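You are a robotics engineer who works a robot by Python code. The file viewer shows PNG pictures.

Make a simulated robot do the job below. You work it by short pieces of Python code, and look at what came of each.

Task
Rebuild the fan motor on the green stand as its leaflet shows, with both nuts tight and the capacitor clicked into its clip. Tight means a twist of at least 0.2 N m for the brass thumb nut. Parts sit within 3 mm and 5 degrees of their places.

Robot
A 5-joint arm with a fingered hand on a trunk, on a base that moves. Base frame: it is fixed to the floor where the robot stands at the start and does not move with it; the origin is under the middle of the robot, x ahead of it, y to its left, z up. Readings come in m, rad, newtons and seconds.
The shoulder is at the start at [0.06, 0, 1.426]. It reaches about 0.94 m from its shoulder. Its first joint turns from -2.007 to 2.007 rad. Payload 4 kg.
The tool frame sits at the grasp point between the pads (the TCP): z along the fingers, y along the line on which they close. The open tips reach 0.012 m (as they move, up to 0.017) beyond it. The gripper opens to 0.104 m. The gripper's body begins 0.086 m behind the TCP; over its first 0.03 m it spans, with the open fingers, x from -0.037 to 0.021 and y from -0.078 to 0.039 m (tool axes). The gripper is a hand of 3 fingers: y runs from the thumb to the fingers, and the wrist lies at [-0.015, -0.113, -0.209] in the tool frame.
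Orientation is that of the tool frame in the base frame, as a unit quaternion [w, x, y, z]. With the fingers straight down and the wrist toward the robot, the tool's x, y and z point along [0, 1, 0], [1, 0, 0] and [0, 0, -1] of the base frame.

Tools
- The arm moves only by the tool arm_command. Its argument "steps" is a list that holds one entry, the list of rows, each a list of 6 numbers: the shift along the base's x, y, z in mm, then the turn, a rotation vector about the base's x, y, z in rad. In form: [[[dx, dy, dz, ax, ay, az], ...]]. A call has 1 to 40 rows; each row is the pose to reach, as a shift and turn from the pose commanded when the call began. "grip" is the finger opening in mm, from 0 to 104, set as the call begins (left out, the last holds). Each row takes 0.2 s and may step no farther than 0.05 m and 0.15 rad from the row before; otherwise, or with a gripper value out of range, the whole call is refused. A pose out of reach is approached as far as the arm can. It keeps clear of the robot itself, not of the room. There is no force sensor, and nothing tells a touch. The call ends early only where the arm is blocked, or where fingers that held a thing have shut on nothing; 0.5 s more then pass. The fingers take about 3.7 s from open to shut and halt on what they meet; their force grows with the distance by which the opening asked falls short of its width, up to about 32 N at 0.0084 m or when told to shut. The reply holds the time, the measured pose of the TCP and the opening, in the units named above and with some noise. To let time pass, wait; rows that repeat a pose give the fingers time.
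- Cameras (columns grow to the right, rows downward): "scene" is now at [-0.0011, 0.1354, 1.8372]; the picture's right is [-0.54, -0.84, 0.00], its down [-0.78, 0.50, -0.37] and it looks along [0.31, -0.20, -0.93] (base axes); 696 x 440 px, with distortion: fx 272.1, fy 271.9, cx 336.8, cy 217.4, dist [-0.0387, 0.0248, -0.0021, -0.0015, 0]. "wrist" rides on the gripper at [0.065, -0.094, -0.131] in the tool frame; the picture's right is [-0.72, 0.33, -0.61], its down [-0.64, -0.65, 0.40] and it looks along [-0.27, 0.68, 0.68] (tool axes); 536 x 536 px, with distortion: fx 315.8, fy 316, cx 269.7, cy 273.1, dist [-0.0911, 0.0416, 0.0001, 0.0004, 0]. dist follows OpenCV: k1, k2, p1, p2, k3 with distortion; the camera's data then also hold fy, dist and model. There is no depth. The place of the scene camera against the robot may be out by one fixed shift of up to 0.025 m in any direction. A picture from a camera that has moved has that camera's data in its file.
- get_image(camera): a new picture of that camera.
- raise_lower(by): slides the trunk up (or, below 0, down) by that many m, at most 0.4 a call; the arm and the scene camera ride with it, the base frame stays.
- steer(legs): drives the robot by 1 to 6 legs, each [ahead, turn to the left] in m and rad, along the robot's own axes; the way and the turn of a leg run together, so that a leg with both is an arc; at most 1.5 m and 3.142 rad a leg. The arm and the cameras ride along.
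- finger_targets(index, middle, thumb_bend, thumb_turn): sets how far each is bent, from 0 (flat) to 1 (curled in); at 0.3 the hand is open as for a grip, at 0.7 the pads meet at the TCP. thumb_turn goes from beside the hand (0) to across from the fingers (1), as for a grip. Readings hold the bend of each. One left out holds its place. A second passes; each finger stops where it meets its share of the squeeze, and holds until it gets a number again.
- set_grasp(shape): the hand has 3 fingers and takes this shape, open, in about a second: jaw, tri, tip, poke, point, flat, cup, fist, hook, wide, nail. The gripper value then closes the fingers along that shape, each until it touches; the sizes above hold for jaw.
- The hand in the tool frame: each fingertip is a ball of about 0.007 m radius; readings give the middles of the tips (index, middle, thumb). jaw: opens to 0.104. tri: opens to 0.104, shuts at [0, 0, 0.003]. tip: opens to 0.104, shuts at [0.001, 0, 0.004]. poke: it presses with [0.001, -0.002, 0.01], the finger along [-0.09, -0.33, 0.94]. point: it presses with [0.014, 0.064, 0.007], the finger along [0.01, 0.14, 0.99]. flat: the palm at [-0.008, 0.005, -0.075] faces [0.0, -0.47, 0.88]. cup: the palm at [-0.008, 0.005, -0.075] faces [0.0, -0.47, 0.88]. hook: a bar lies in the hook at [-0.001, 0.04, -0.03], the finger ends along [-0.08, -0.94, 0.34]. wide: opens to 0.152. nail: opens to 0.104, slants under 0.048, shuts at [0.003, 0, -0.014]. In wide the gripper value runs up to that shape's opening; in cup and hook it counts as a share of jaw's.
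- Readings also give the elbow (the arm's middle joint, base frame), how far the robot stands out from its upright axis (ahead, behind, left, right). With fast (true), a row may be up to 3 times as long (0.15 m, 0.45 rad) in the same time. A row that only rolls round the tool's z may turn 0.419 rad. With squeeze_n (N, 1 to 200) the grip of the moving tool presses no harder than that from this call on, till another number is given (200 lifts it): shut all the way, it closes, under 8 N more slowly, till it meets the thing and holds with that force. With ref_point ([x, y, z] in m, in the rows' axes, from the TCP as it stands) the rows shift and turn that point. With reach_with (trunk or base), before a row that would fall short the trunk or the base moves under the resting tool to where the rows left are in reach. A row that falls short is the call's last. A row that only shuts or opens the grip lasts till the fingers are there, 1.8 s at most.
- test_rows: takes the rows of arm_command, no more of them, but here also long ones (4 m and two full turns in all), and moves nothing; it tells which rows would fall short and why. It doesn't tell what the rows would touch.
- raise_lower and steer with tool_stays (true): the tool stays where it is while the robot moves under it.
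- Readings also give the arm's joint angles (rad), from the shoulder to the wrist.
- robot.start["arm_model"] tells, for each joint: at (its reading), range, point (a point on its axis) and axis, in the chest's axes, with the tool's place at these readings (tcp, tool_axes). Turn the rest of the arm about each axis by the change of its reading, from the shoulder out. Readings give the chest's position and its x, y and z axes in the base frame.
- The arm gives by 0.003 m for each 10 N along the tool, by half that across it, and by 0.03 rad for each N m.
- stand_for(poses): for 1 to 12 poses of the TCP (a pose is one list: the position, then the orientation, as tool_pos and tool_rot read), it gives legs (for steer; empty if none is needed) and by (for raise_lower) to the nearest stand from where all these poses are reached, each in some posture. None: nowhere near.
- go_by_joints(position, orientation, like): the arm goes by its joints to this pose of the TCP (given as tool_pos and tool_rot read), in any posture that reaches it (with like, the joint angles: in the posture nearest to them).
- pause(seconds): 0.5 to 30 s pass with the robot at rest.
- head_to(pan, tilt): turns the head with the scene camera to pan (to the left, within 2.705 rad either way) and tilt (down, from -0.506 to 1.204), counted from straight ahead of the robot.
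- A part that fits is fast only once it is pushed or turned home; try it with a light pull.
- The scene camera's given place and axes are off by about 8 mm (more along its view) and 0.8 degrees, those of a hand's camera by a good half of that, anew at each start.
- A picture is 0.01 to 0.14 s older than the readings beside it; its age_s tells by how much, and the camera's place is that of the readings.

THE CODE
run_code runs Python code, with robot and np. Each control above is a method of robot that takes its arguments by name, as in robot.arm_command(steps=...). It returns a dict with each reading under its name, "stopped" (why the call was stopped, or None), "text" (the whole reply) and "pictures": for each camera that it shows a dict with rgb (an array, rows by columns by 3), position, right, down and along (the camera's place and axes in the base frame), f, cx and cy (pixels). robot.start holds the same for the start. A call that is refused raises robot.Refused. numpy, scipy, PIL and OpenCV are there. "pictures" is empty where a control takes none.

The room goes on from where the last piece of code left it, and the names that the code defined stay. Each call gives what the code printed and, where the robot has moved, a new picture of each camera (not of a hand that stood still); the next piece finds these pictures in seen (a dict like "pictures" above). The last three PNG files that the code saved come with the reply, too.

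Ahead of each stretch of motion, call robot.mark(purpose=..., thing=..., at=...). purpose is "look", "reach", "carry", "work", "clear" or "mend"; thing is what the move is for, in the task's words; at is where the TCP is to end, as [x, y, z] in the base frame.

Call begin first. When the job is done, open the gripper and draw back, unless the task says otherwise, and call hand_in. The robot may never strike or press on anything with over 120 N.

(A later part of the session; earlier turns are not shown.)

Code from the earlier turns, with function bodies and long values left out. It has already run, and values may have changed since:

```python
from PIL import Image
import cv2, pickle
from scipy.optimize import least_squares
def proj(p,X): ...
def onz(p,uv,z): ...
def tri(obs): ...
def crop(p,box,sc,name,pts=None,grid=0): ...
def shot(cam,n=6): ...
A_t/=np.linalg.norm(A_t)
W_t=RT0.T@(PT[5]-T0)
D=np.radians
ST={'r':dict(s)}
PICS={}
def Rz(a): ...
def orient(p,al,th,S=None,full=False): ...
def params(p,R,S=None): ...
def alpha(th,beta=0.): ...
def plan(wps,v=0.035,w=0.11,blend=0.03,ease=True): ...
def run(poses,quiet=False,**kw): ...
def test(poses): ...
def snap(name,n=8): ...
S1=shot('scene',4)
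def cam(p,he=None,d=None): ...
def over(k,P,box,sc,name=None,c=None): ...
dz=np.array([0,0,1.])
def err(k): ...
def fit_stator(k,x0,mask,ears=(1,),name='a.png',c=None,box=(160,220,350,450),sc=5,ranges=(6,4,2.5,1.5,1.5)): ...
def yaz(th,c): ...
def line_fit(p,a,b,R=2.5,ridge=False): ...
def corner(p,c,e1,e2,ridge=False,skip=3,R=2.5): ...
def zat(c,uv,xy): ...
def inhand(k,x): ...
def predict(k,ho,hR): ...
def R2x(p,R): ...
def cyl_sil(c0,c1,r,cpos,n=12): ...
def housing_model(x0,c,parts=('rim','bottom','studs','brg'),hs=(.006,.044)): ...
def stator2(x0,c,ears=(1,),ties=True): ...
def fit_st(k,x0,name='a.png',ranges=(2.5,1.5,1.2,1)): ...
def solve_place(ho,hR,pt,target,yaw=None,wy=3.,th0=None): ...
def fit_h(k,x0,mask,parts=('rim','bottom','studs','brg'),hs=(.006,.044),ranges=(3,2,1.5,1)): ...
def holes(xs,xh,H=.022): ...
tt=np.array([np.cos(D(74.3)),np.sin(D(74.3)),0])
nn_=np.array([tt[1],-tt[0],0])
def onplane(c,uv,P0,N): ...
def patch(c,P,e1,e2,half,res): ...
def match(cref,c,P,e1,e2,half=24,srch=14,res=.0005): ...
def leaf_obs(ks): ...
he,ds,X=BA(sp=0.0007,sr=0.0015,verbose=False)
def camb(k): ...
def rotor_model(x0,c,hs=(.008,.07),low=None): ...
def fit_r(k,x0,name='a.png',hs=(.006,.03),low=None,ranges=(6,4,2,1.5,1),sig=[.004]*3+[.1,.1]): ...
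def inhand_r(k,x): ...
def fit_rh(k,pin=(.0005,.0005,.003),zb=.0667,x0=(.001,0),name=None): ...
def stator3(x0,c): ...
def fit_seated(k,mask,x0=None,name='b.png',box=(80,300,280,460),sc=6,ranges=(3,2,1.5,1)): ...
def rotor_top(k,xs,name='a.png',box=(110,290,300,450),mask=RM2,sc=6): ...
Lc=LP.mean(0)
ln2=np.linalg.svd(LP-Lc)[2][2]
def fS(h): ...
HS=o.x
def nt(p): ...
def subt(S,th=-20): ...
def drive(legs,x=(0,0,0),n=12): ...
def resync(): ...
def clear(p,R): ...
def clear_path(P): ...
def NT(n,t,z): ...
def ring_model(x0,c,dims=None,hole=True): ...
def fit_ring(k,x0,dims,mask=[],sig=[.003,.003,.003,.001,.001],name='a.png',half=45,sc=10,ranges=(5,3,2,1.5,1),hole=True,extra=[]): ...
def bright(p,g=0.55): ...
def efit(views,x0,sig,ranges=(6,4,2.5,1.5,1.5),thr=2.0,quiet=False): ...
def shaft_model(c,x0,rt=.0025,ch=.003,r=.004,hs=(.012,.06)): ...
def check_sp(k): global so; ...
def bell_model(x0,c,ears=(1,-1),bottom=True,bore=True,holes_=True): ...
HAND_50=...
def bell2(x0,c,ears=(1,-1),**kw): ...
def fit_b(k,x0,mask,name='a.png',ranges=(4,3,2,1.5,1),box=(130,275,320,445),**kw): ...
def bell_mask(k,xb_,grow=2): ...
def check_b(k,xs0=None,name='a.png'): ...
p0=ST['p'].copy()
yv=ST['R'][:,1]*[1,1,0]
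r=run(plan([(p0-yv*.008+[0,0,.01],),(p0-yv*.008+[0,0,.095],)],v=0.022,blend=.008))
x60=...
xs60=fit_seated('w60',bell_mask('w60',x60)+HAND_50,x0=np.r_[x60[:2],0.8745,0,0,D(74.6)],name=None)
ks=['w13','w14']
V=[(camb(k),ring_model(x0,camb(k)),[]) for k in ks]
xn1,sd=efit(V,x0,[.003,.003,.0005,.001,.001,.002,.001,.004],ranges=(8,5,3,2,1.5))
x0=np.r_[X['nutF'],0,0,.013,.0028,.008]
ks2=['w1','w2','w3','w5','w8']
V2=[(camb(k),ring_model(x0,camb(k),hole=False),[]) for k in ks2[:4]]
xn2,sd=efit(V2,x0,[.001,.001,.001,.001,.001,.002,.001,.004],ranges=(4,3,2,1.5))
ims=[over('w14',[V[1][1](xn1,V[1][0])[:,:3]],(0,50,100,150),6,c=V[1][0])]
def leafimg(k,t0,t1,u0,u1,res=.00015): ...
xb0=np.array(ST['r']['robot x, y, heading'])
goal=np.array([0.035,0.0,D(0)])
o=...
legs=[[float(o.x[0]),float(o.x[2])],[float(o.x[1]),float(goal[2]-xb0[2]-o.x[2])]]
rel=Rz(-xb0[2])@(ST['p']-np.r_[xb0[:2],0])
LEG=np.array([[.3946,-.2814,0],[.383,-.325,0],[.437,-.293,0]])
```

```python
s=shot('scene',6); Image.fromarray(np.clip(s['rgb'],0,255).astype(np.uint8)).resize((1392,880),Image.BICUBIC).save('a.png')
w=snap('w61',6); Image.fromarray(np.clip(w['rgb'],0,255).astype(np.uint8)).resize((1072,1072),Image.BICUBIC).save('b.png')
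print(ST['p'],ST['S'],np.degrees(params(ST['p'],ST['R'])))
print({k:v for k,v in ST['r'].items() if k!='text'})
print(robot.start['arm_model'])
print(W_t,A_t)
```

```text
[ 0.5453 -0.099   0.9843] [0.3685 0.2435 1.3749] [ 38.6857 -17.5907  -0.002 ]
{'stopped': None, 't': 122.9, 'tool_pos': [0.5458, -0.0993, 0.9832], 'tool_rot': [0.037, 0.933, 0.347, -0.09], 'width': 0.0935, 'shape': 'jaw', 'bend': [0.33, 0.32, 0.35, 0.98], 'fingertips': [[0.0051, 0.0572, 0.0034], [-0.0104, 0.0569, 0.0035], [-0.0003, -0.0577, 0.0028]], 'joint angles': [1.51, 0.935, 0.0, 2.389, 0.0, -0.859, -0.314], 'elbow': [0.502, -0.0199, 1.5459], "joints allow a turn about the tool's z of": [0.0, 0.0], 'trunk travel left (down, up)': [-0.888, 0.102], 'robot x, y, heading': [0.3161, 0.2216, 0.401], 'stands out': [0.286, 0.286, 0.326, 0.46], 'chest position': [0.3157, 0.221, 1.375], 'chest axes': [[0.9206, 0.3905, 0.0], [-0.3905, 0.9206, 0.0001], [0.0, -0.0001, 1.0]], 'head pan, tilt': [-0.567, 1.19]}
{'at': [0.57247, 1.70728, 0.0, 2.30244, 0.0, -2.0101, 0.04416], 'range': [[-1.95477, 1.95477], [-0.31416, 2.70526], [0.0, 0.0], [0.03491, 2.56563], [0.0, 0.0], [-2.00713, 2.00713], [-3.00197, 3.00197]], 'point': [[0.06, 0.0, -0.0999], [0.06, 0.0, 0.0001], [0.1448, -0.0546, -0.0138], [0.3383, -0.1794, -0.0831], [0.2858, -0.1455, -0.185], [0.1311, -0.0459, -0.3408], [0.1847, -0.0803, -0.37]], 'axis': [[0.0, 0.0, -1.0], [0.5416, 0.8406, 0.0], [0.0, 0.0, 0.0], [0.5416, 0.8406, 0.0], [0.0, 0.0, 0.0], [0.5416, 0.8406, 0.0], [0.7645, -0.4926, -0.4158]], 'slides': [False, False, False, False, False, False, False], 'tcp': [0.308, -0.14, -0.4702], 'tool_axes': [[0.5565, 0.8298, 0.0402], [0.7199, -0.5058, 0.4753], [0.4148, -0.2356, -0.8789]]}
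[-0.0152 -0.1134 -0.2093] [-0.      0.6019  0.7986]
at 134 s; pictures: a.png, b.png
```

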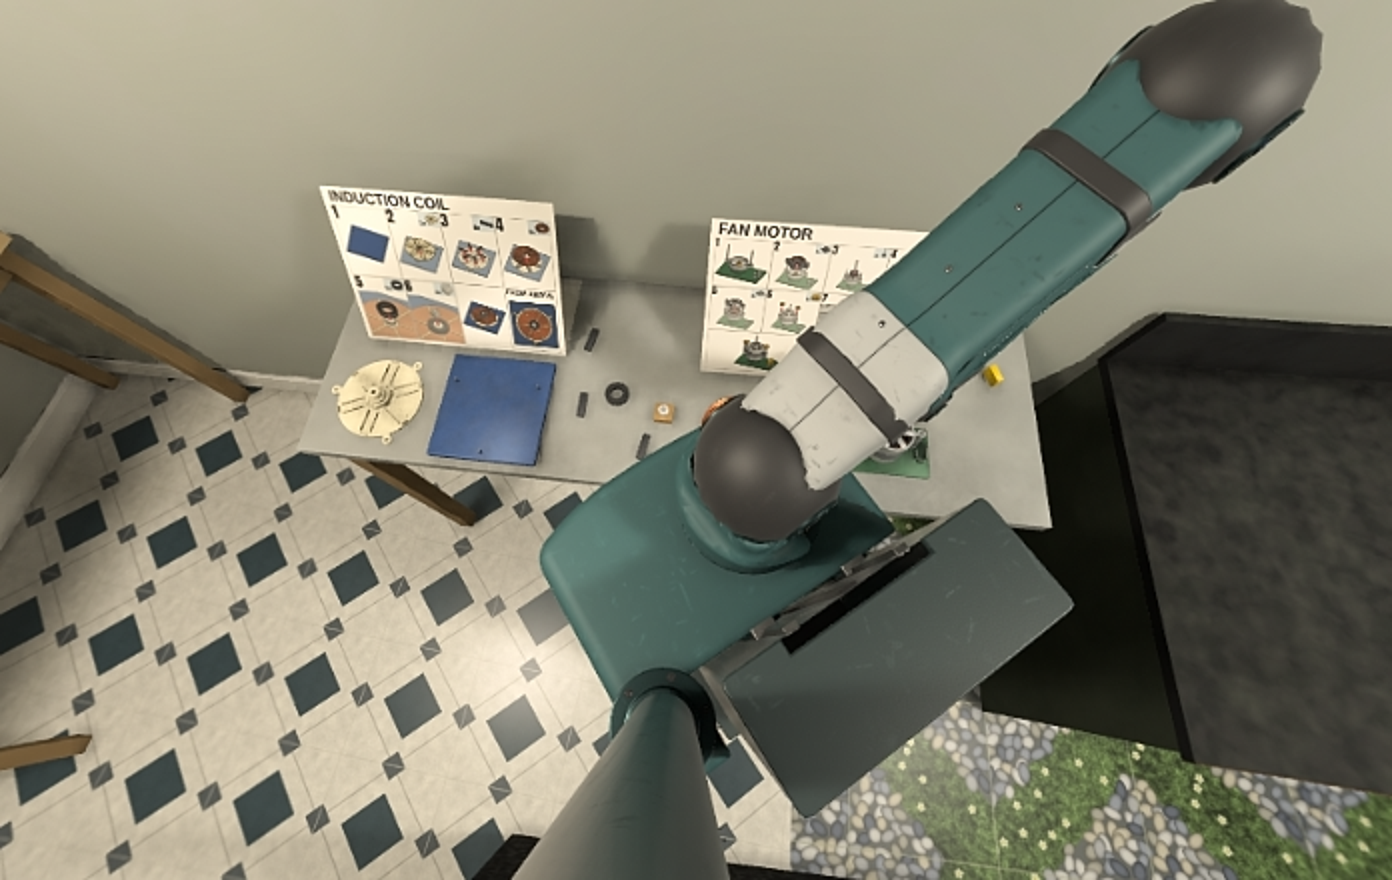

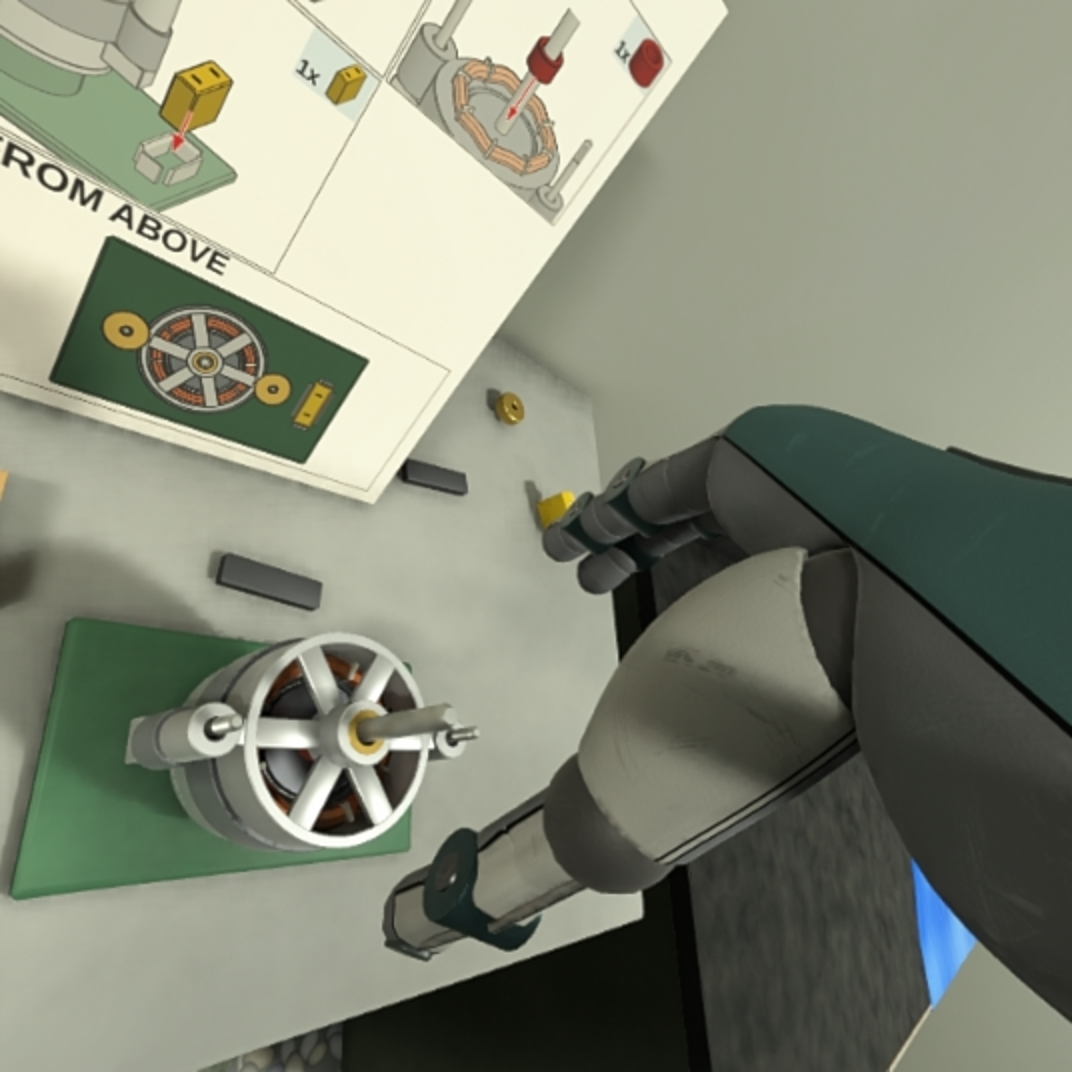

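```python
S6=s; s=robot.start
def foot(x,n=20):
    c=np.array([[.286,.326],[.286,-.326],[-.286,-.326],[-.286,.326],[.286,.326]]); P=np.vstack([np.linspace(a,b,n) for a,b in zip(c[:-1],c[1:])])
    R=np.array([[np.cos(x[2]),-np.sin(x[2])],[np.sin(x[2]),np.cos(x[2])]]); return P@R.T+x[:2]
xg=np.r_[NT(.07,-.13,0)[:2],1.25-0.274]
c=cam(S1,HS)
P=np.c_[foot(xg,40),np.zeros(160)]; P0=np.c_[foot(np.zeros(3),12),np.zeros(48)]
im=dict(c); im['rgb']=255*(np.clip(c['rgb'],0,255)/255)**.6
crop(im,(0,0,696,440),2,'a.png',pts=proj(c,np.vstack([P,P0])),grid=50)
c=cam(S6,HS); im=dict(c); im['rgb']=255*(np.clip(c['rgb'],0,255)/255)**.6
P1=np.c_[foot(np.array(ST['r']['robot x, y, heading']),12),np.zeros(48)]
crop(im,(0,0,696,440),2,'b.png',pts=proj(c,np.vstack([P,P1])),grid=50)
```

```text
at 134 s; pictures: a.png, b.png
```

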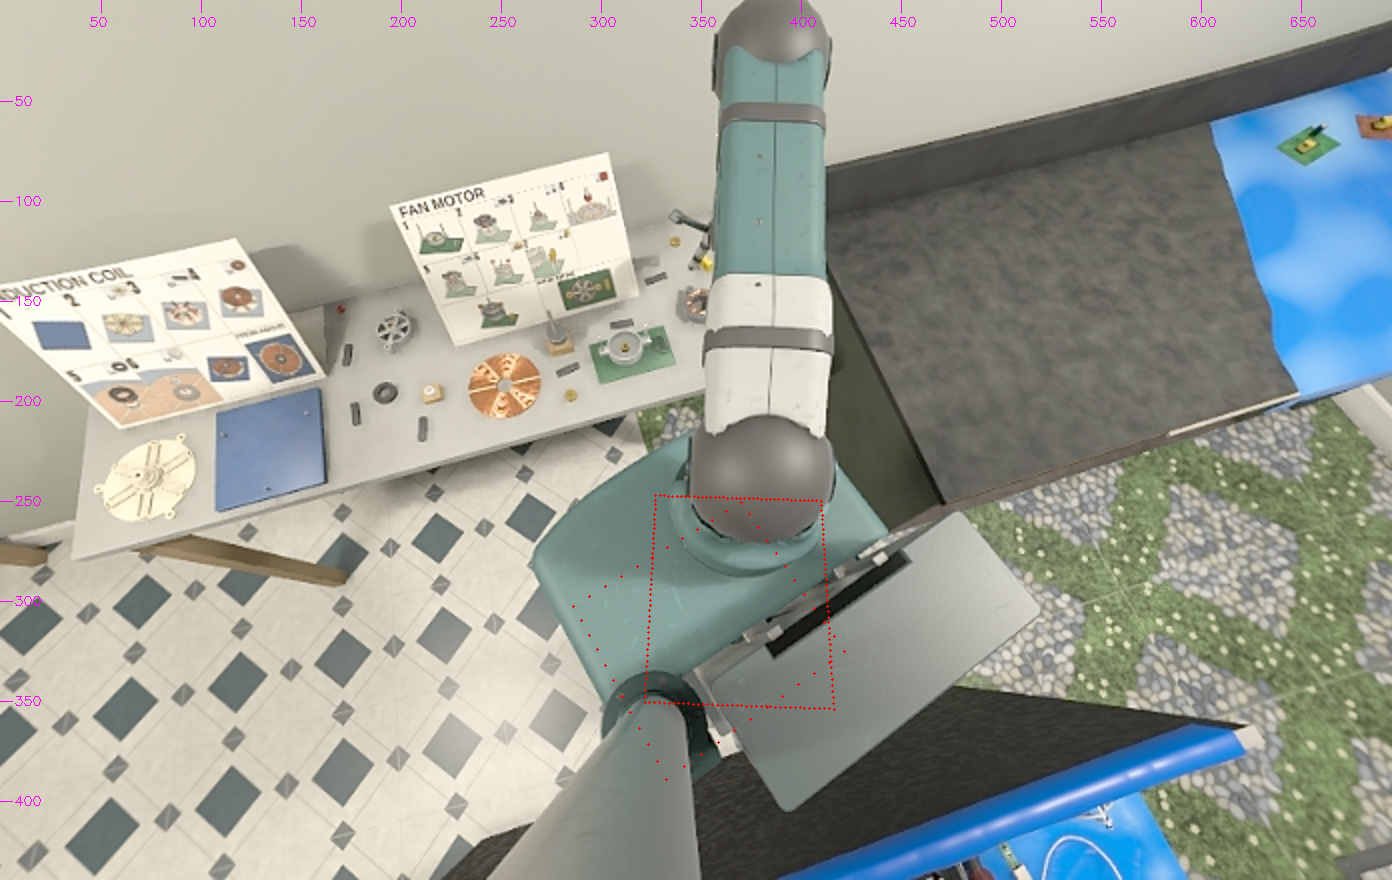

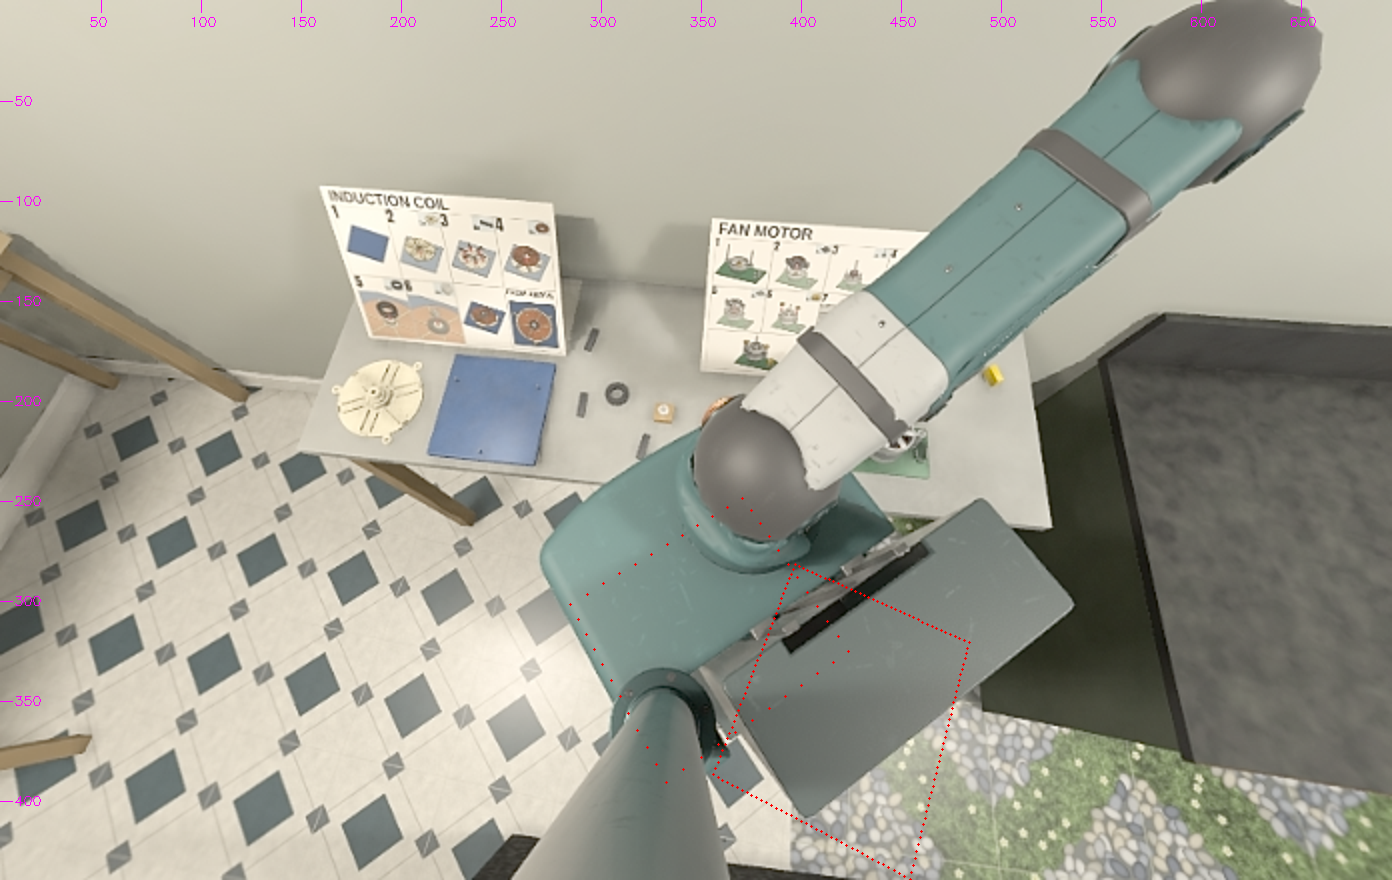

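```python
c1=cam(S1,HS); c6=cam(S6,HS)
print('left leg foot',[np.round(nt(onz(c1,u,0)),3) for u in [(172,291),(168,292),(172,286)]],[np.round(nt(onz(c6,u,0)),3) for u in [(236,261),(230,261),(237,257)]])
print('table corners',np.round(nt(onz(c6,(149,226),.801)),3),np.round(nt(onz(c6,(525.5,262.5),.801)),3),np.round(nt(onz(c1,(36,278),.801)),3))
print('bed',np.round(nt(onz(c6,(491,355),0)),3),np.round(nt(onz(c6,(517,212),0)),3))
print('rear',np.round(nt(onz(c1,(476,343),0)),3),np.round(nt(onz(c6,(380,432),0)),3),np.round(nt(onz(c6,(258,417),0)),3),np.round(nt(onz(c1,(262,413),0)),3))
x0=np.array(ST['r']['robot x, y, heading'])
LEG=np.array([NT(n_,t_,0)[:2] for n_ in(.445,.49) for t_ in(-.15,-.18,-.22)])
def clr(X):
    o=[]
    for x in X:
        R=np.array([[np.cos(x[2]),-np.sin(x[2])],[np.sin(x[2]),np.cos(x[2])]]); q=np.abs((LEG-x[:2])@R)-[.286,.326]
        dl=(np.linalg.norm(np.maximum(q,0),axis=1)+np.minimum(q.max(1),0)).min(); F=foot(x,2)
        o.append([dl,(F@nn_[:2]).min()+.372,(F@tt[:2]).min()+.69])
    return np.min(o,0)
best=[]
for hr in (1.1,1.2,1.3,1.4,1.5):
  for ns in (.07,.085,.10):
    tg=NT(ns,-.085,0)[:2]; h=hr-.274
    for a1 in np.linspace(-.4,.8,13):
        f=lambda v:(lambda e:e[:2]+.06*np.array([np.cos(e[2]),np.sin(e[2])])-tg)(drive([[v[0],a1],[v[1],h-x0[2]-a1]],x0)[-1])
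        v=least_squares(f,[-.2,-.2]).x
        if v.max()>0.001: continue
        legs=[[v[0],a1],[v[1],h-x0[2]-a1]]; best.append((clr(drive(legs,x0)).min(),hr,ns,np.round(legs,4).tolist(),clr(drive(legs,x0)).round(3)))
for hr in (1.1,1.2,1.3,1.4,1.5):
    for b in sorted([b for b in best if b[1]==hr],key=lambda b:-b[0])[:3]: print(b)
# single arc
for ns in (.06,.07,.085,.10):
    tg=NT(ns,-.085,0)[:2]; v=least_squares(lambda v:(lambda e:e[:2]+.06*np.array([np.cos(e[2]),np.sin(e[2])])-tg)(drive([v],x0)[-1]),[-.4,.5]).x
    print(ns,v,drive([v],x0)[-1],clr(drive([v],x0,40)).round(3))
```

```text
left leg foot [array([0.466, 1.101]), array([0.466, 1.127]), array([0.499, 1.099])] [array([0.481, 1.103]), array([0.476, 1.143]), array([0.508, 1.103])]
table corners [0.42  1.146] [ 0.442 -0.27 ] [0.424 1.15 ]
bed [ 0.102 -0.53 ] [ 1.059 -0.804]
rear [-0.378 -0.673] [-0.344  0.098] [-0.355  0.763] [-0.366  0.653]
(np.float64(0.00952482163355095), 1.1, 0.085, [[-0.277, 0.8], [-0.2096, -0.375]], array([0.022, 0.01 , 0.149]))
(np.float64(0.009524821470464406), 1.1, 0.085, [[-0.1608, 0.7], [-0.3214, -0.275]], array([0.012, 0.01 , 0.149]))
(np.float64(0.009524820943416168), 1.1, 0.085, [[-0.0456, 0.6], [-0.432, -0.175]], array([0.015, 0.01 , 0.149]))
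(np.float64(0.027782886230579895), 1.2, 0.085, [[-0.2949, 0.8], [-0.193, -0.275]], array([0.028, 0.028, 0.164]))
(np.float64(0.027782886154362807), 1.2, 0.085, [[-0.0135, 0.5], [-0.4627, 0.025]], array([0.033, 0.028, 0.164]))
(np.float64(0.027782885693076187), 1.2, 0.085, [[-0.1066, 0.6], [-0.3735, -0.075]], array([0.028, 0.028, 0.164]))
(np.float64(0.03793736410687171), 1.3, 0.085, [[-0.1484, 0.6], [-0.334, 0.025]], array([0.038, 0.05 , 0.184]))
(np.float64(0.036763172645980335), 1.3, 0.085, [[-0.0698, 0.5], [-0.4093, 0.125]], array([0.037, 0.05 , 0.184]))
(np.float64(0.03532954679180628), 1.3, 0.07, [[-0.1164, 0.5], [-0.3703, 0.125]], array([0.051, 0.035, 0.184]))
(np.float64(0.054363866395254035), 1.4, 0.07, [[-0.2899, 0.7], [-0.2037, 0.025]], array([0.054, 0.062, 0.209]))
(np.float64(0.05359746086430717), 1.4, 0.07, [[-0.2208, 0.6], [-0.2705, 0.125]], array([0.054, 0.062, 0.209]))
(np.float64(0.05300287539487175), 1.4, 0.07, [[-0.1521, 0.5], [-0.3369, 0.225]], array([0.053, 0.062, 0.209]))
(np.float64(0.05261103882350582), 1.5, 0.07, [[-0.3614, 0.8], [-0.1347, 0.025]], array([0.053, 0.07 , 0.237]))
(np.float64(0.05246066427041046), 1.5, 0.07, [[-0.3005, 0.7], [-0.1939, 0.125]], array([0.052, 0.077, 0.237]))
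(np.float64(0.052369015653423945), 1.5, 0.07, [[-0.2399, 0.6], [-0.2529, 0.225]], array([0.052, 0.081, 0.237]))
0.06 [-0.4989  1.0358] [ 0.0267 -0.1575  1.4368] [0.036 0.061 0.217]
0.07 [-0.4958  1.0861] [ 0.0394 -0.1606  1.4871] [0.017 0.068 0.204]
0.085 [-0.4917  1.1635] [ 0.0584 -0.1648  1.5645] [-0.015  0.079  0.185]
0.1 [-0.4882  1.2428] [ 0.0776 -0.1687  1.6438] [-0.047  0.088  0.169]
at 134 s; pictures: none, as the robot has not moved
```

```python
im=dict(c6); im['rgb']=255*(np.clip(c6['rgb'],0,255)/255)**.45
crop(im,(430,140,696,440),4,'a.png',grid=20)
im=dict(c1); im['rgb']=255*(np.clip(c1['rgb'],0,255)/255)**.45
crop(im,(380,60,560,300),4,'b.png',grid=20)
```

```text
at 134 s; pictures: a.png, b.png
```

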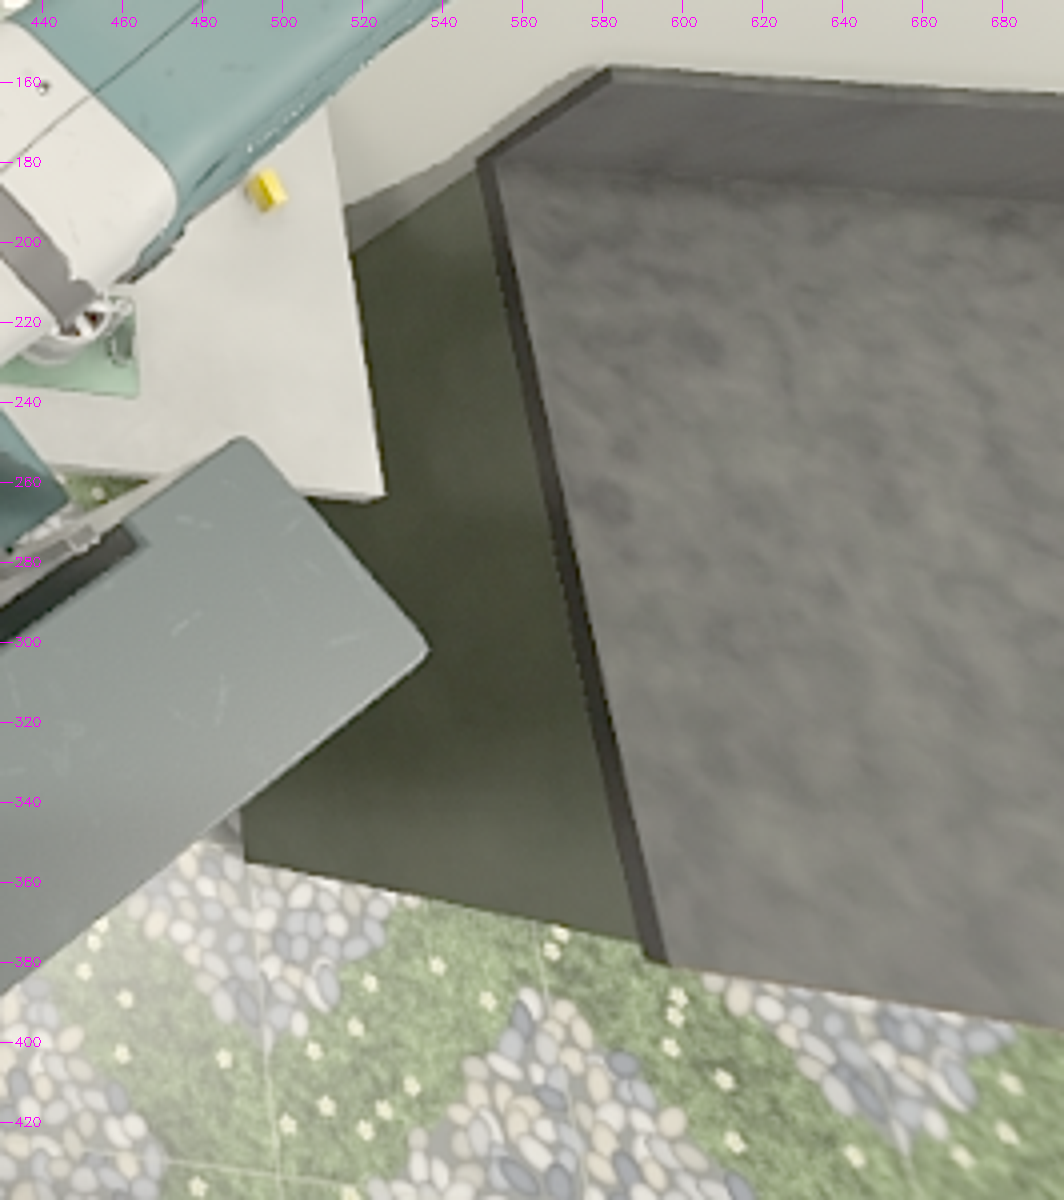

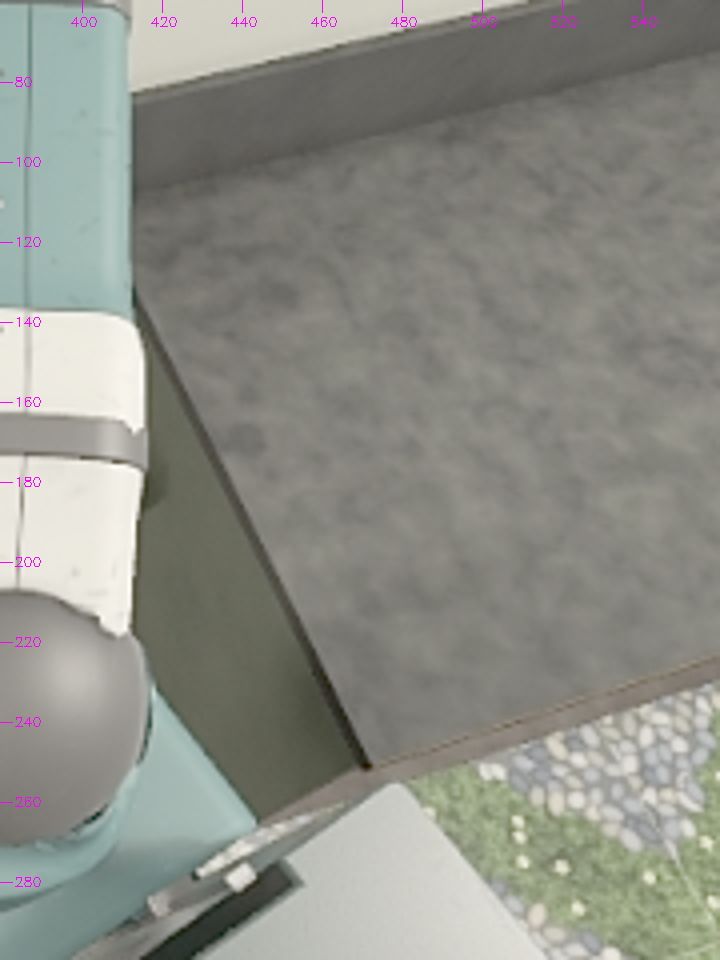

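```python
X,e=tri([(c1,(471,250.5)),(c6,(596.5,380.5))]); print('counter top corner',nt(X),X[2],e)
X,e=tri([(c1,(440.5,168.5)),(c6,(583.5,265))]); print('spot',nt(X),X[2],e)
for z in (0,.05,.1): print(z,nt(onz(c6,(490.5,354.5),z)),nt(onz(c6,(489,342),z)))
print('top under',nt(onz(c6,(589,374.5),X[2]-.035)))
print('table corner',nt(onz(c6,(525.3,262.5),.801)),nt(onz(c6,(511.5,165),.801)))
print('cap',nt(np.array([.651,-.374,.8])),nt(onz(c6,(496,187),.815)))
for k in ('w61',): print('table corner wrist',nt(onz(cam(k),(321,458.5),.801)),nt(onz(cam(k),(296,203),.801)))
```

```text
counter top corner [ 0.08  -0.517] 0.6977922649965111 [array([ 0.1, -0.4]), array([-0.4,  0.4])]
spot [ 0.479 -0.545] 0.7256825284387031 [array([ 0.1, -0.2]), array([-0.2,  0.2])]
0 [ 0.104 -0.527] [ 0.172 -0.524]
0.05 [ 0.105 -0.502] [ 0.171 -0.499]
0.1 [ 0.106 -0.476] [ 0.17  -0.473]
top under [ 0.096 -0.505]
table corner [ 0.442 -0.27 ] [ 0.863 -0.273]
cap [ 0.728 -0.184] [ 0.739 -0.187]
table corner wrist [ 0.432 -0.268] [ 0.88  -0.267]
at 134 s; pictures: none, as the robot has not moved
```

```python
LEG=np.array([NT(n_,t_,0)[:2] for n_ in(.445,.49) for t_ in(-.19,-.225,-.26)])
CT=np.array([NT(n_,-.505,0)[:2] for n_ in np.arange(.075,.6,.01)])
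def clr(X):
    o=[]
    for x in X:
        R=np.array([[np.cos(x[2]),-np.sin(x[2])],[np.sin(x[2]),np.cos(x[2])]]); d=[]
        for O in (LEG,CT):
            q=np.abs((O-x[:2])@R)-[.286,.326]; d.append((np.linalg.norm(np.maximum(q,0),axis=1)+np.minimum(q.max(1),0)).min())
        o.append(d+[(foot(x,2)@nn_[:2]).min()+.355])
    return np.min(o,0)
best=[]
for hr in (1.4,1.45,1.5,1.55):
  for ns in (.055,.07,.085):
    tg=NT(ns,-.075,0)[:2]; h=hr-.274
    for a1 in np.linspace(0,1.1,23):
        f=lambda v:(lambda e:e[:2]+.06*np.array([np.cos(e[2]),np.sin(e[2])])-tg)(drive([[v[0],a1],[v[1],h-x0[2]-a1]],x0)[-1])
        v=least_squares(f,[-.2,-.2]).x
        if v.max()>0.001: continue
        legs=[[v[0],a1],[v[1],h-x0[2]-a1]]; best.append((round(clr(drive(legs,x0)).min(),4),hr,ns,np.round(legs,4).tolist(),clr(drive(legs,x0)).round(3)))
for hr in (1.4,1.45,1.5,1.55):
    for b in sorted([b for b in best if b[1]==hr],key=lambda b:-b[0])[:3]: print(b)
for ns in (.04,.05,.06,.07):
    tg=NT(ns,-.075,0)[:2]; v=least_squares(lambda v:(lambda e:e[:2]+.06*np.array([np.cos(e[2]),np.sin(e[2])])-tg)(drive([v],x0)[-1]),[-.4,.5]).x
    print(ns,v,drive([v],x0)[-1],clr(drive([v],x0,40)).round(3))
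# equivalent poses as seen from the new stand, tested from here
def equiv(p,ns,ts,hr):
    Sn=NT(ns,ts,0); d=np.array(p)-Sn; return np.r_[ST['S'][:2],0]+Rz(x0[2]-(hr-.274))@d
for nm,p,th in (('far nut',[.745,-.352,.811],-30),('far nut',[.745,-.352,.811],-45),('cap',[.651,-.374,.826],5),('cap',[.651,-.374,.826],-40),('clip',[.517,-.182,.83],5),('near',[.519,.0455,.811],-40)):
    q=equiv(p,.07,-.075,1.5); print(nm,th,end=' '); test([(q,orient(q,alpha(D(th)),D(th)))])
```

```text
(np.float64(0.0337), 1.4, 0.07, [[-0.0261, 0.3], [-0.4496, 0.425]], array([0.063, 0.034, 0.044]))
(np.float64(0.0337), 1.4, 0.07, [[-0.0595, 0.35], [-0.4173, 0.375]], array([0.063, 0.034, 0.044]))
(np.float64(0.0337), 1.4, 0.07, [[-0.0929, 0.4], [-0.3849, 0.325]], array([0.063, 0.034, 0.045]))
(np.float64(0.0473), 1.45, 0.07, [[-0.0167, 0.25], [-0.4597, 0.525]], array([0.06 , 0.047, 0.052]))
(np.float64(0.0473), 1.45, 0.07, [[-0.048, 0.3], [-0.4294, 0.475]], array([0.06 , 0.047, 0.052]))
(np.float64(0.0473), 1.45, 0.07, [[-0.0792, 0.35], [-0.399, 0.425]], array([0.06 , 0.047, 0.053]))
(np.float64(0.0562), 1.5, 0.07, [[-0.0673, 0.3], [-0.4116, 0.525]], array([0.056, 0.062, 0.057]))
(np.float64(0.0562), 1.5, 0.07, [[-0.0967, 0.35], [-0.3829, 0.475]], array([0.056, 0.062, 0.057]))
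(np.float64(0.0562), 1.5, 0.07, [[-0.1262, 0.4], [-0.3542, 0.425]], array([0.056, 0.062, 0.058]))
(np.float64(0.0513), 1.55, 0.07, [[-0.0014, 0.15], [-0.4771, 0.725]], array([0.051, 0.077, 0.057]))
(np.float64(0.0513), 1.55, 0.07, [[-0.0291, 0.2], [-0.4501, 0.675]], array([0.051, 0.077, 0.057]))
(np.float64(0.0513), 1.55, 0.07, [[-0.0568, 0.25], [-0.423, 0.625]], array([0.051, 0.077, 0.058]))
0.04 [-0.4962  0.9157] [ 0.0031 -0.1411  1.3167] [0.075 0.085 0.024]
0.05 [-0.4925  0.9651] [ 0.0156 -0.1445  1.3661] [0.055 0.085 0.034]
0.06 [-0.489   1.0155] [ 0.0282 -0.1477  1.4165] [0.034 0.083 0.044]
0.07 [-0.4858  1.0669] [ 0.0409 -0.1508  1.4679] [0.012 0.079 0.052]
far nut -30 would fall short: row 1 (row 1: the arm is stretched; short by 0.021 m and 0.0 rad; the last pose is in reach with the trunk moved by -0.05 m; with reach_with the robot looks for a place from which the rows are in reach)
fingertips at the last pose, as now bent (base frame): [[0.695, -0.482, 0.806], [0.683, -0.494, 0.811], [0.608, -0.406, 0.809]] 1
far nut -45 would fall short: row 1 (row 1: the arm is stretched; short by 0.012 m and 0.017 rad; the last pose is in reach with the trunk moved by -0.15 m; with reach_with the robot looks for a place from which the rows are in reach)
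fingertips at the last pose, as now bent (base frame): [[0.7, -0.473, 0.805], [0.692, -0.486, 0.813], [0.601, -0.416, 0.809]] 1
cap 5 every row is in reach
fingertips at the last pose, as now bent (base frame): [[0.588, -0.446, 0.823], [0.572, -0.45, 0.821], [0.558, -0.335, 0.824]] 1
cap -40 every row is in reach
fingertips at the last pose, as now bent (base frame): [[0.616, -0.426, 0.821], [0.606, -0.438, 0.827], [0.526, -0.355, 0.824]] 1
clip 5 every row is in reach
fingertips at the last pose, as now bent (base frame): [[0.651, -0.212, 0.827], [0.635, -0.219, 0.825], [0.595, -0.111, 0.828]] 1
near -40 every row is in reach
fingertips at the last pose, as now bent (base frame): [[0.846, -0.005, 0.806], [0.846, -0.021, 0.812], [0.731, -0.012, 0.809]] 1
at 138 s; pictures: scene, wrist
```

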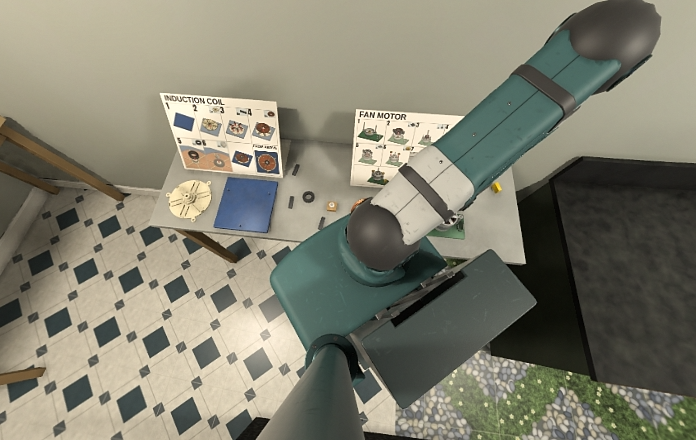

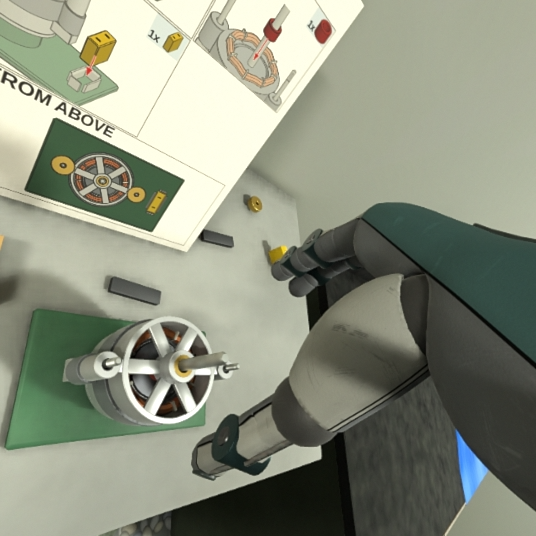

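```python
legs=[[-0.1262,0.4],[-0.3542,0.425]]
X=drive(legs,x0); rel=Rz(-x0[2])@(ST['p']-np.r_[x0[:2],0]); H=np.array([np.r_[x[:2],0]+Rz(x[2])@rel for x in X]); print([nt(h).round(3).tolist() for h in H[::4]],X[-1])
robot.mark(purpose='reach',thing='brass thumb nut',at=[0.519,0.0455,0.812])
r=robot.steer(legs=legs); print(r['text'])
ST['r']={k:v for k,v in r.items() if k!='pictures'}; resync(); print(nt(ST['S']))
```

```text
[[0.552, 0.052], [0.551, 0.067], [0.548, 0.081], [0.543, 0.095], [0.506, 0.042], [0.476, -0.015], [0.455, -0.076]] [ 0.0268 -0.1476  1.226 ]
t: 143.1
tool_pos: [0.415, -0.1971, 0.9842]
tool_rot: [0.069, 0.719, 0.688, -0.067]
width: 0.0935
shape: jaw
bend: [0.33, 0.32, 0.35, 0.98]
fingertips: [[0.0051, 0.0572, 0.0034], [-0.0104, 0.0569, 0.0035], [-0.0003, -0.0577, 0.0028]]
joint angles: [1.508, 0.935, 0.0, 2.389, 0.0, -0.859, -0.314]
elbow: [0.3275, -0.1742, 1.5505]
trunk travel left (down, up): [-0.888, 0.102]
robot x, y, heading: [0.0225, -0.1428, 1.211]
stands out: [0.286, 0.286, 0.326, 0.46]
chest position: [0.0243, -0.1452, 1.3758]
chest axes: [[0.3479, 0.9375, -0.0002], [-0.9375, 0.3479, 0.0001], [0.0002, 0.0002, 1.0]]
head pan, tilt: [-0.567, 1.19]
resync [ 0.4148 -0.1963  0.984 ] [ 38.77 -17.94   0.03] [ 0.0452 -0.089   1.3758]
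[ 0.068 -0.073]
at 145 s; pictures: scene, wrist
```

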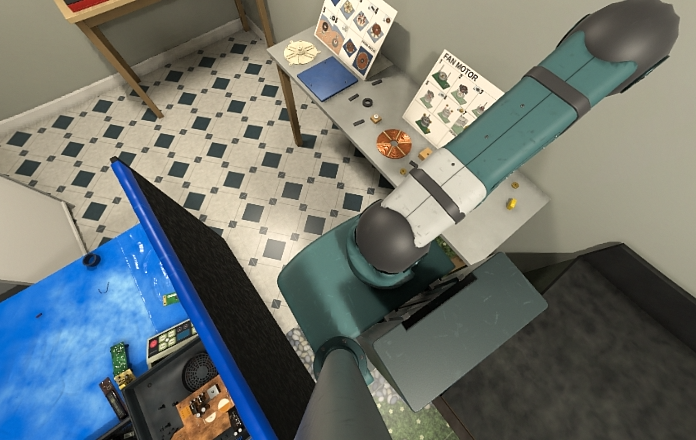

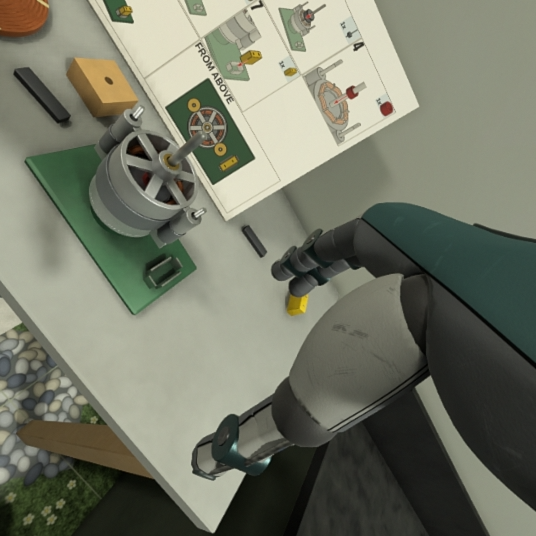

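```python
snap('w62',8); err('w62')
xb62=fit_b('w62',[0.541,-0.1,0.8964,0,0,D(-105.3)],[], 'a.png',(80,90,220,260),holes_=False,bore=False)
im=dict(cam('w62')); im['rgb']=255*(np.clip(im['rgb'],0,255)/255)**.7
crop(im,(135,240,200,300),16,'b.png',grid=5)
```

```text
w62 true-cmd mm [ 1.2  -0.02 -0.32] deg [ 0.17  0.03 -0.  ]
efit n 342 of 342 med px 32.08
w62 [ 0.5668 -0.109   0.9382] [  28.52   25.65 -192.11] sd [0.39 0.04 0.27] [0.09 0.07 0.06] in tool [100.9 146.7  27.6]
at 150 s; pictures: a.png, b.png
```

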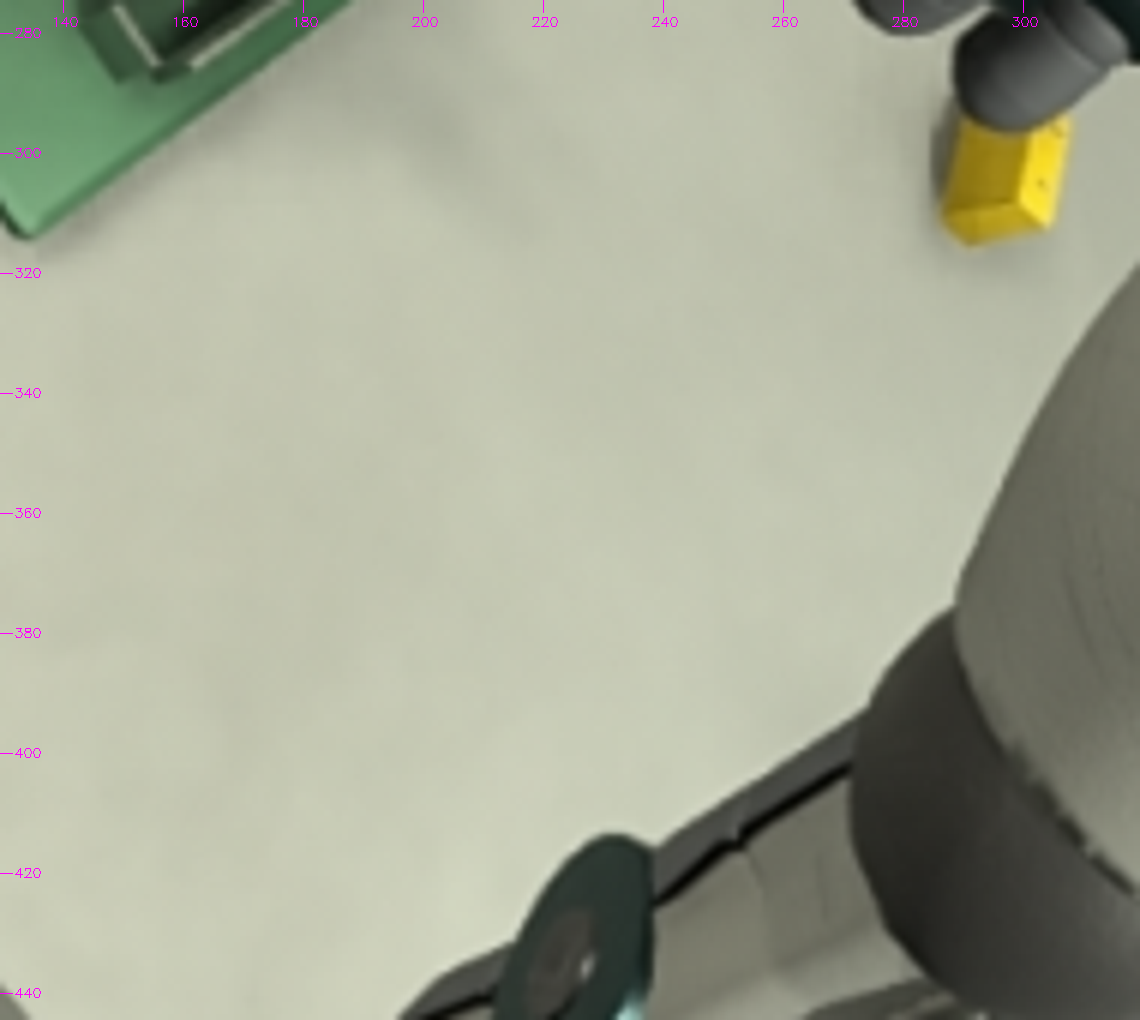

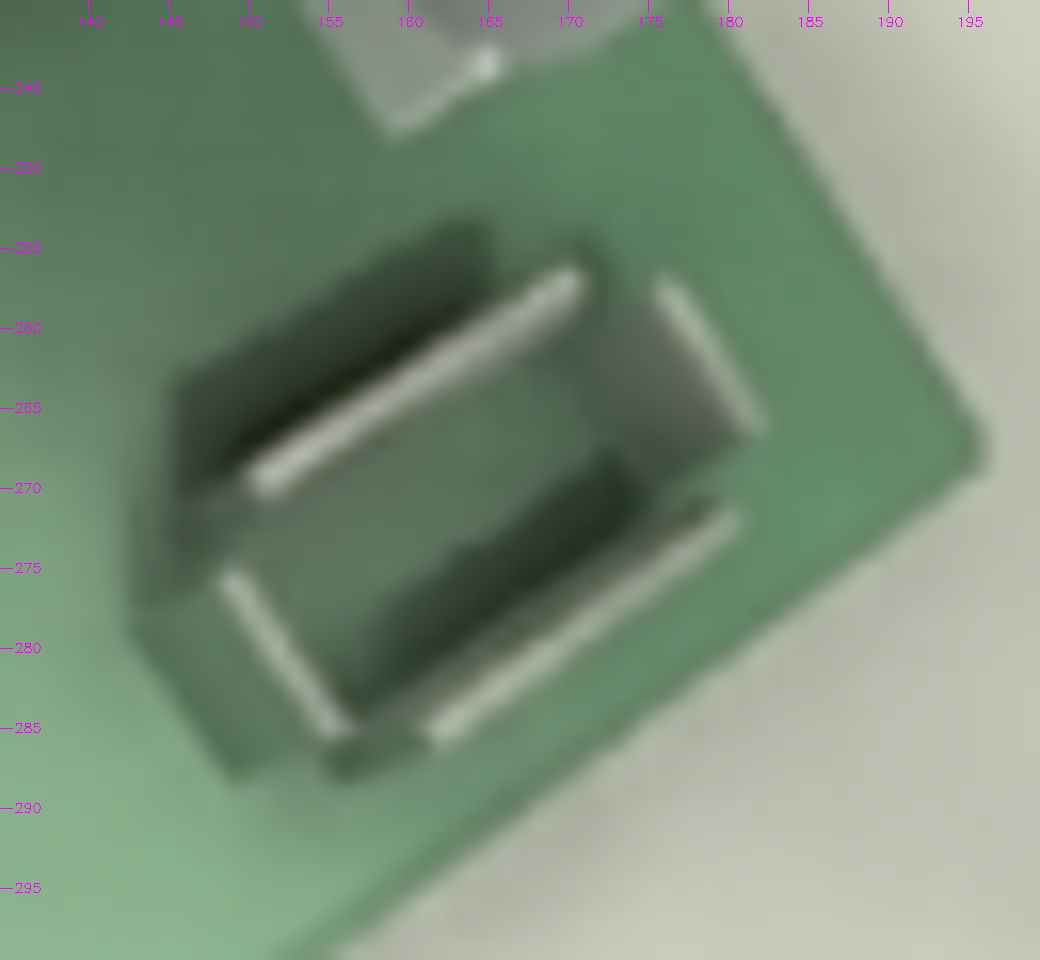

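```python
XB0=np.array([0.541,-0.1,0.8964,0,0,D(-105.3)])
xb62=fit_b('w62',XB0,[], 'a.png',box=(80,90,220,260),holes_=False,bore=False)
obs={'nearL':[('w10',(133.5,450.3)),('w27',(188.3,455.8)),('w62',(148.7,275.3))],
'nearR':[('w10',(137.5,466.7)),('w27',(197.8,462)),('w62',(155.9,285.3))],
'leftN':[('w10',(138.5,442.3)),('w27',(188.5,448)),('w62',(150.3,269.5))],
'leftF':[('w6',(34.5,140)),('w62',(170.6,256.6))],
'rightN':[('w27',(203.2,458)),('w62',(161.4,285.4))],
'rightF':[('w27',(216.8,429.5)),('w6',(70.5,200.3)),('w62',(180.3,271.7))],
'farR':[('w10',(179.5,433)),('w27',(216.8,422.7)),('w6',(79.5,184)),('w62',(182,266.2))],
'farL':[('w6',(59,148.3)),('w62',(175.8,257.1))]}
for k,o in obs.items():
    X,e=tri([(cam(a),np.array(u)) for a,u in o]); print(k,(nt(X)*1000).round(1),round(X[2]*1000,1),[x.tolist() for x in e],'| on .822',(nt(onz(cam('w62'),o[-1][1],.822))*1000).round(1))
print(nt(xb62[:3]),xn1,xn2)
```

```text
efit n 318 of 342 med px 0.2
w62 [ 0.5406 -0.0992  0.8959] [   0.03   -0.23 -105.21] sd [0.19 0.04 0.19] [0.13 0.15 0.13] in tool [117.4 119.8  67.4]
nearL [528. -22.] 822.6 [[-0.8, 1.1], [-0.8, -0.4], [1.0, -0.2]] | on .822 [527. -21.]
nearR [528. -34.] 822.7 [[-0.4, 0.6], [-0.6, -0.1], [0.7, -0.0]] | on .822 [528. -33.]
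leftN [533. -18.] 823.2 [[-0.5, 0.1], [-0.9, 0.2], [1.3, 0.0]] | on .822 [532. -17.]
leftF [567. -17.] 816.2 [[0.5, -0.6], [-0.1, 0.2]] | on .822 [563. -17.]
rightN [533. -37.] 822.5 [[-0.8, 0.2], [0.8, 0.1]] | on .822 [533. -37.]
rightF [564. -38.] 820.5 [[-0.6, -0.1], [-1.1, -2.0], [0.9, 0.8]] | on .822 [562. -36.]
farR [570. -34.] 821.4 [[-0.4, 0.2], [-0.6, -0.2], [-0.7, -2.5], [1.0, 0.8]] | on .822 [569. -32.]
farL [574. -21.] 814.7 [[0.3, -0.3], [-0.1, 0.1]] | on .822 [568. -21.]
[0.547 0.051] [ 0.5194  0.0455  0.8139  0.     -0.0001  0.0124  0.0028  0.0084] [ 0.745  -0.3519  0.8139 -0.0001 -0.0001  0.0126  0.0028  0.0083]
at 150 s; pictures: a.png
```

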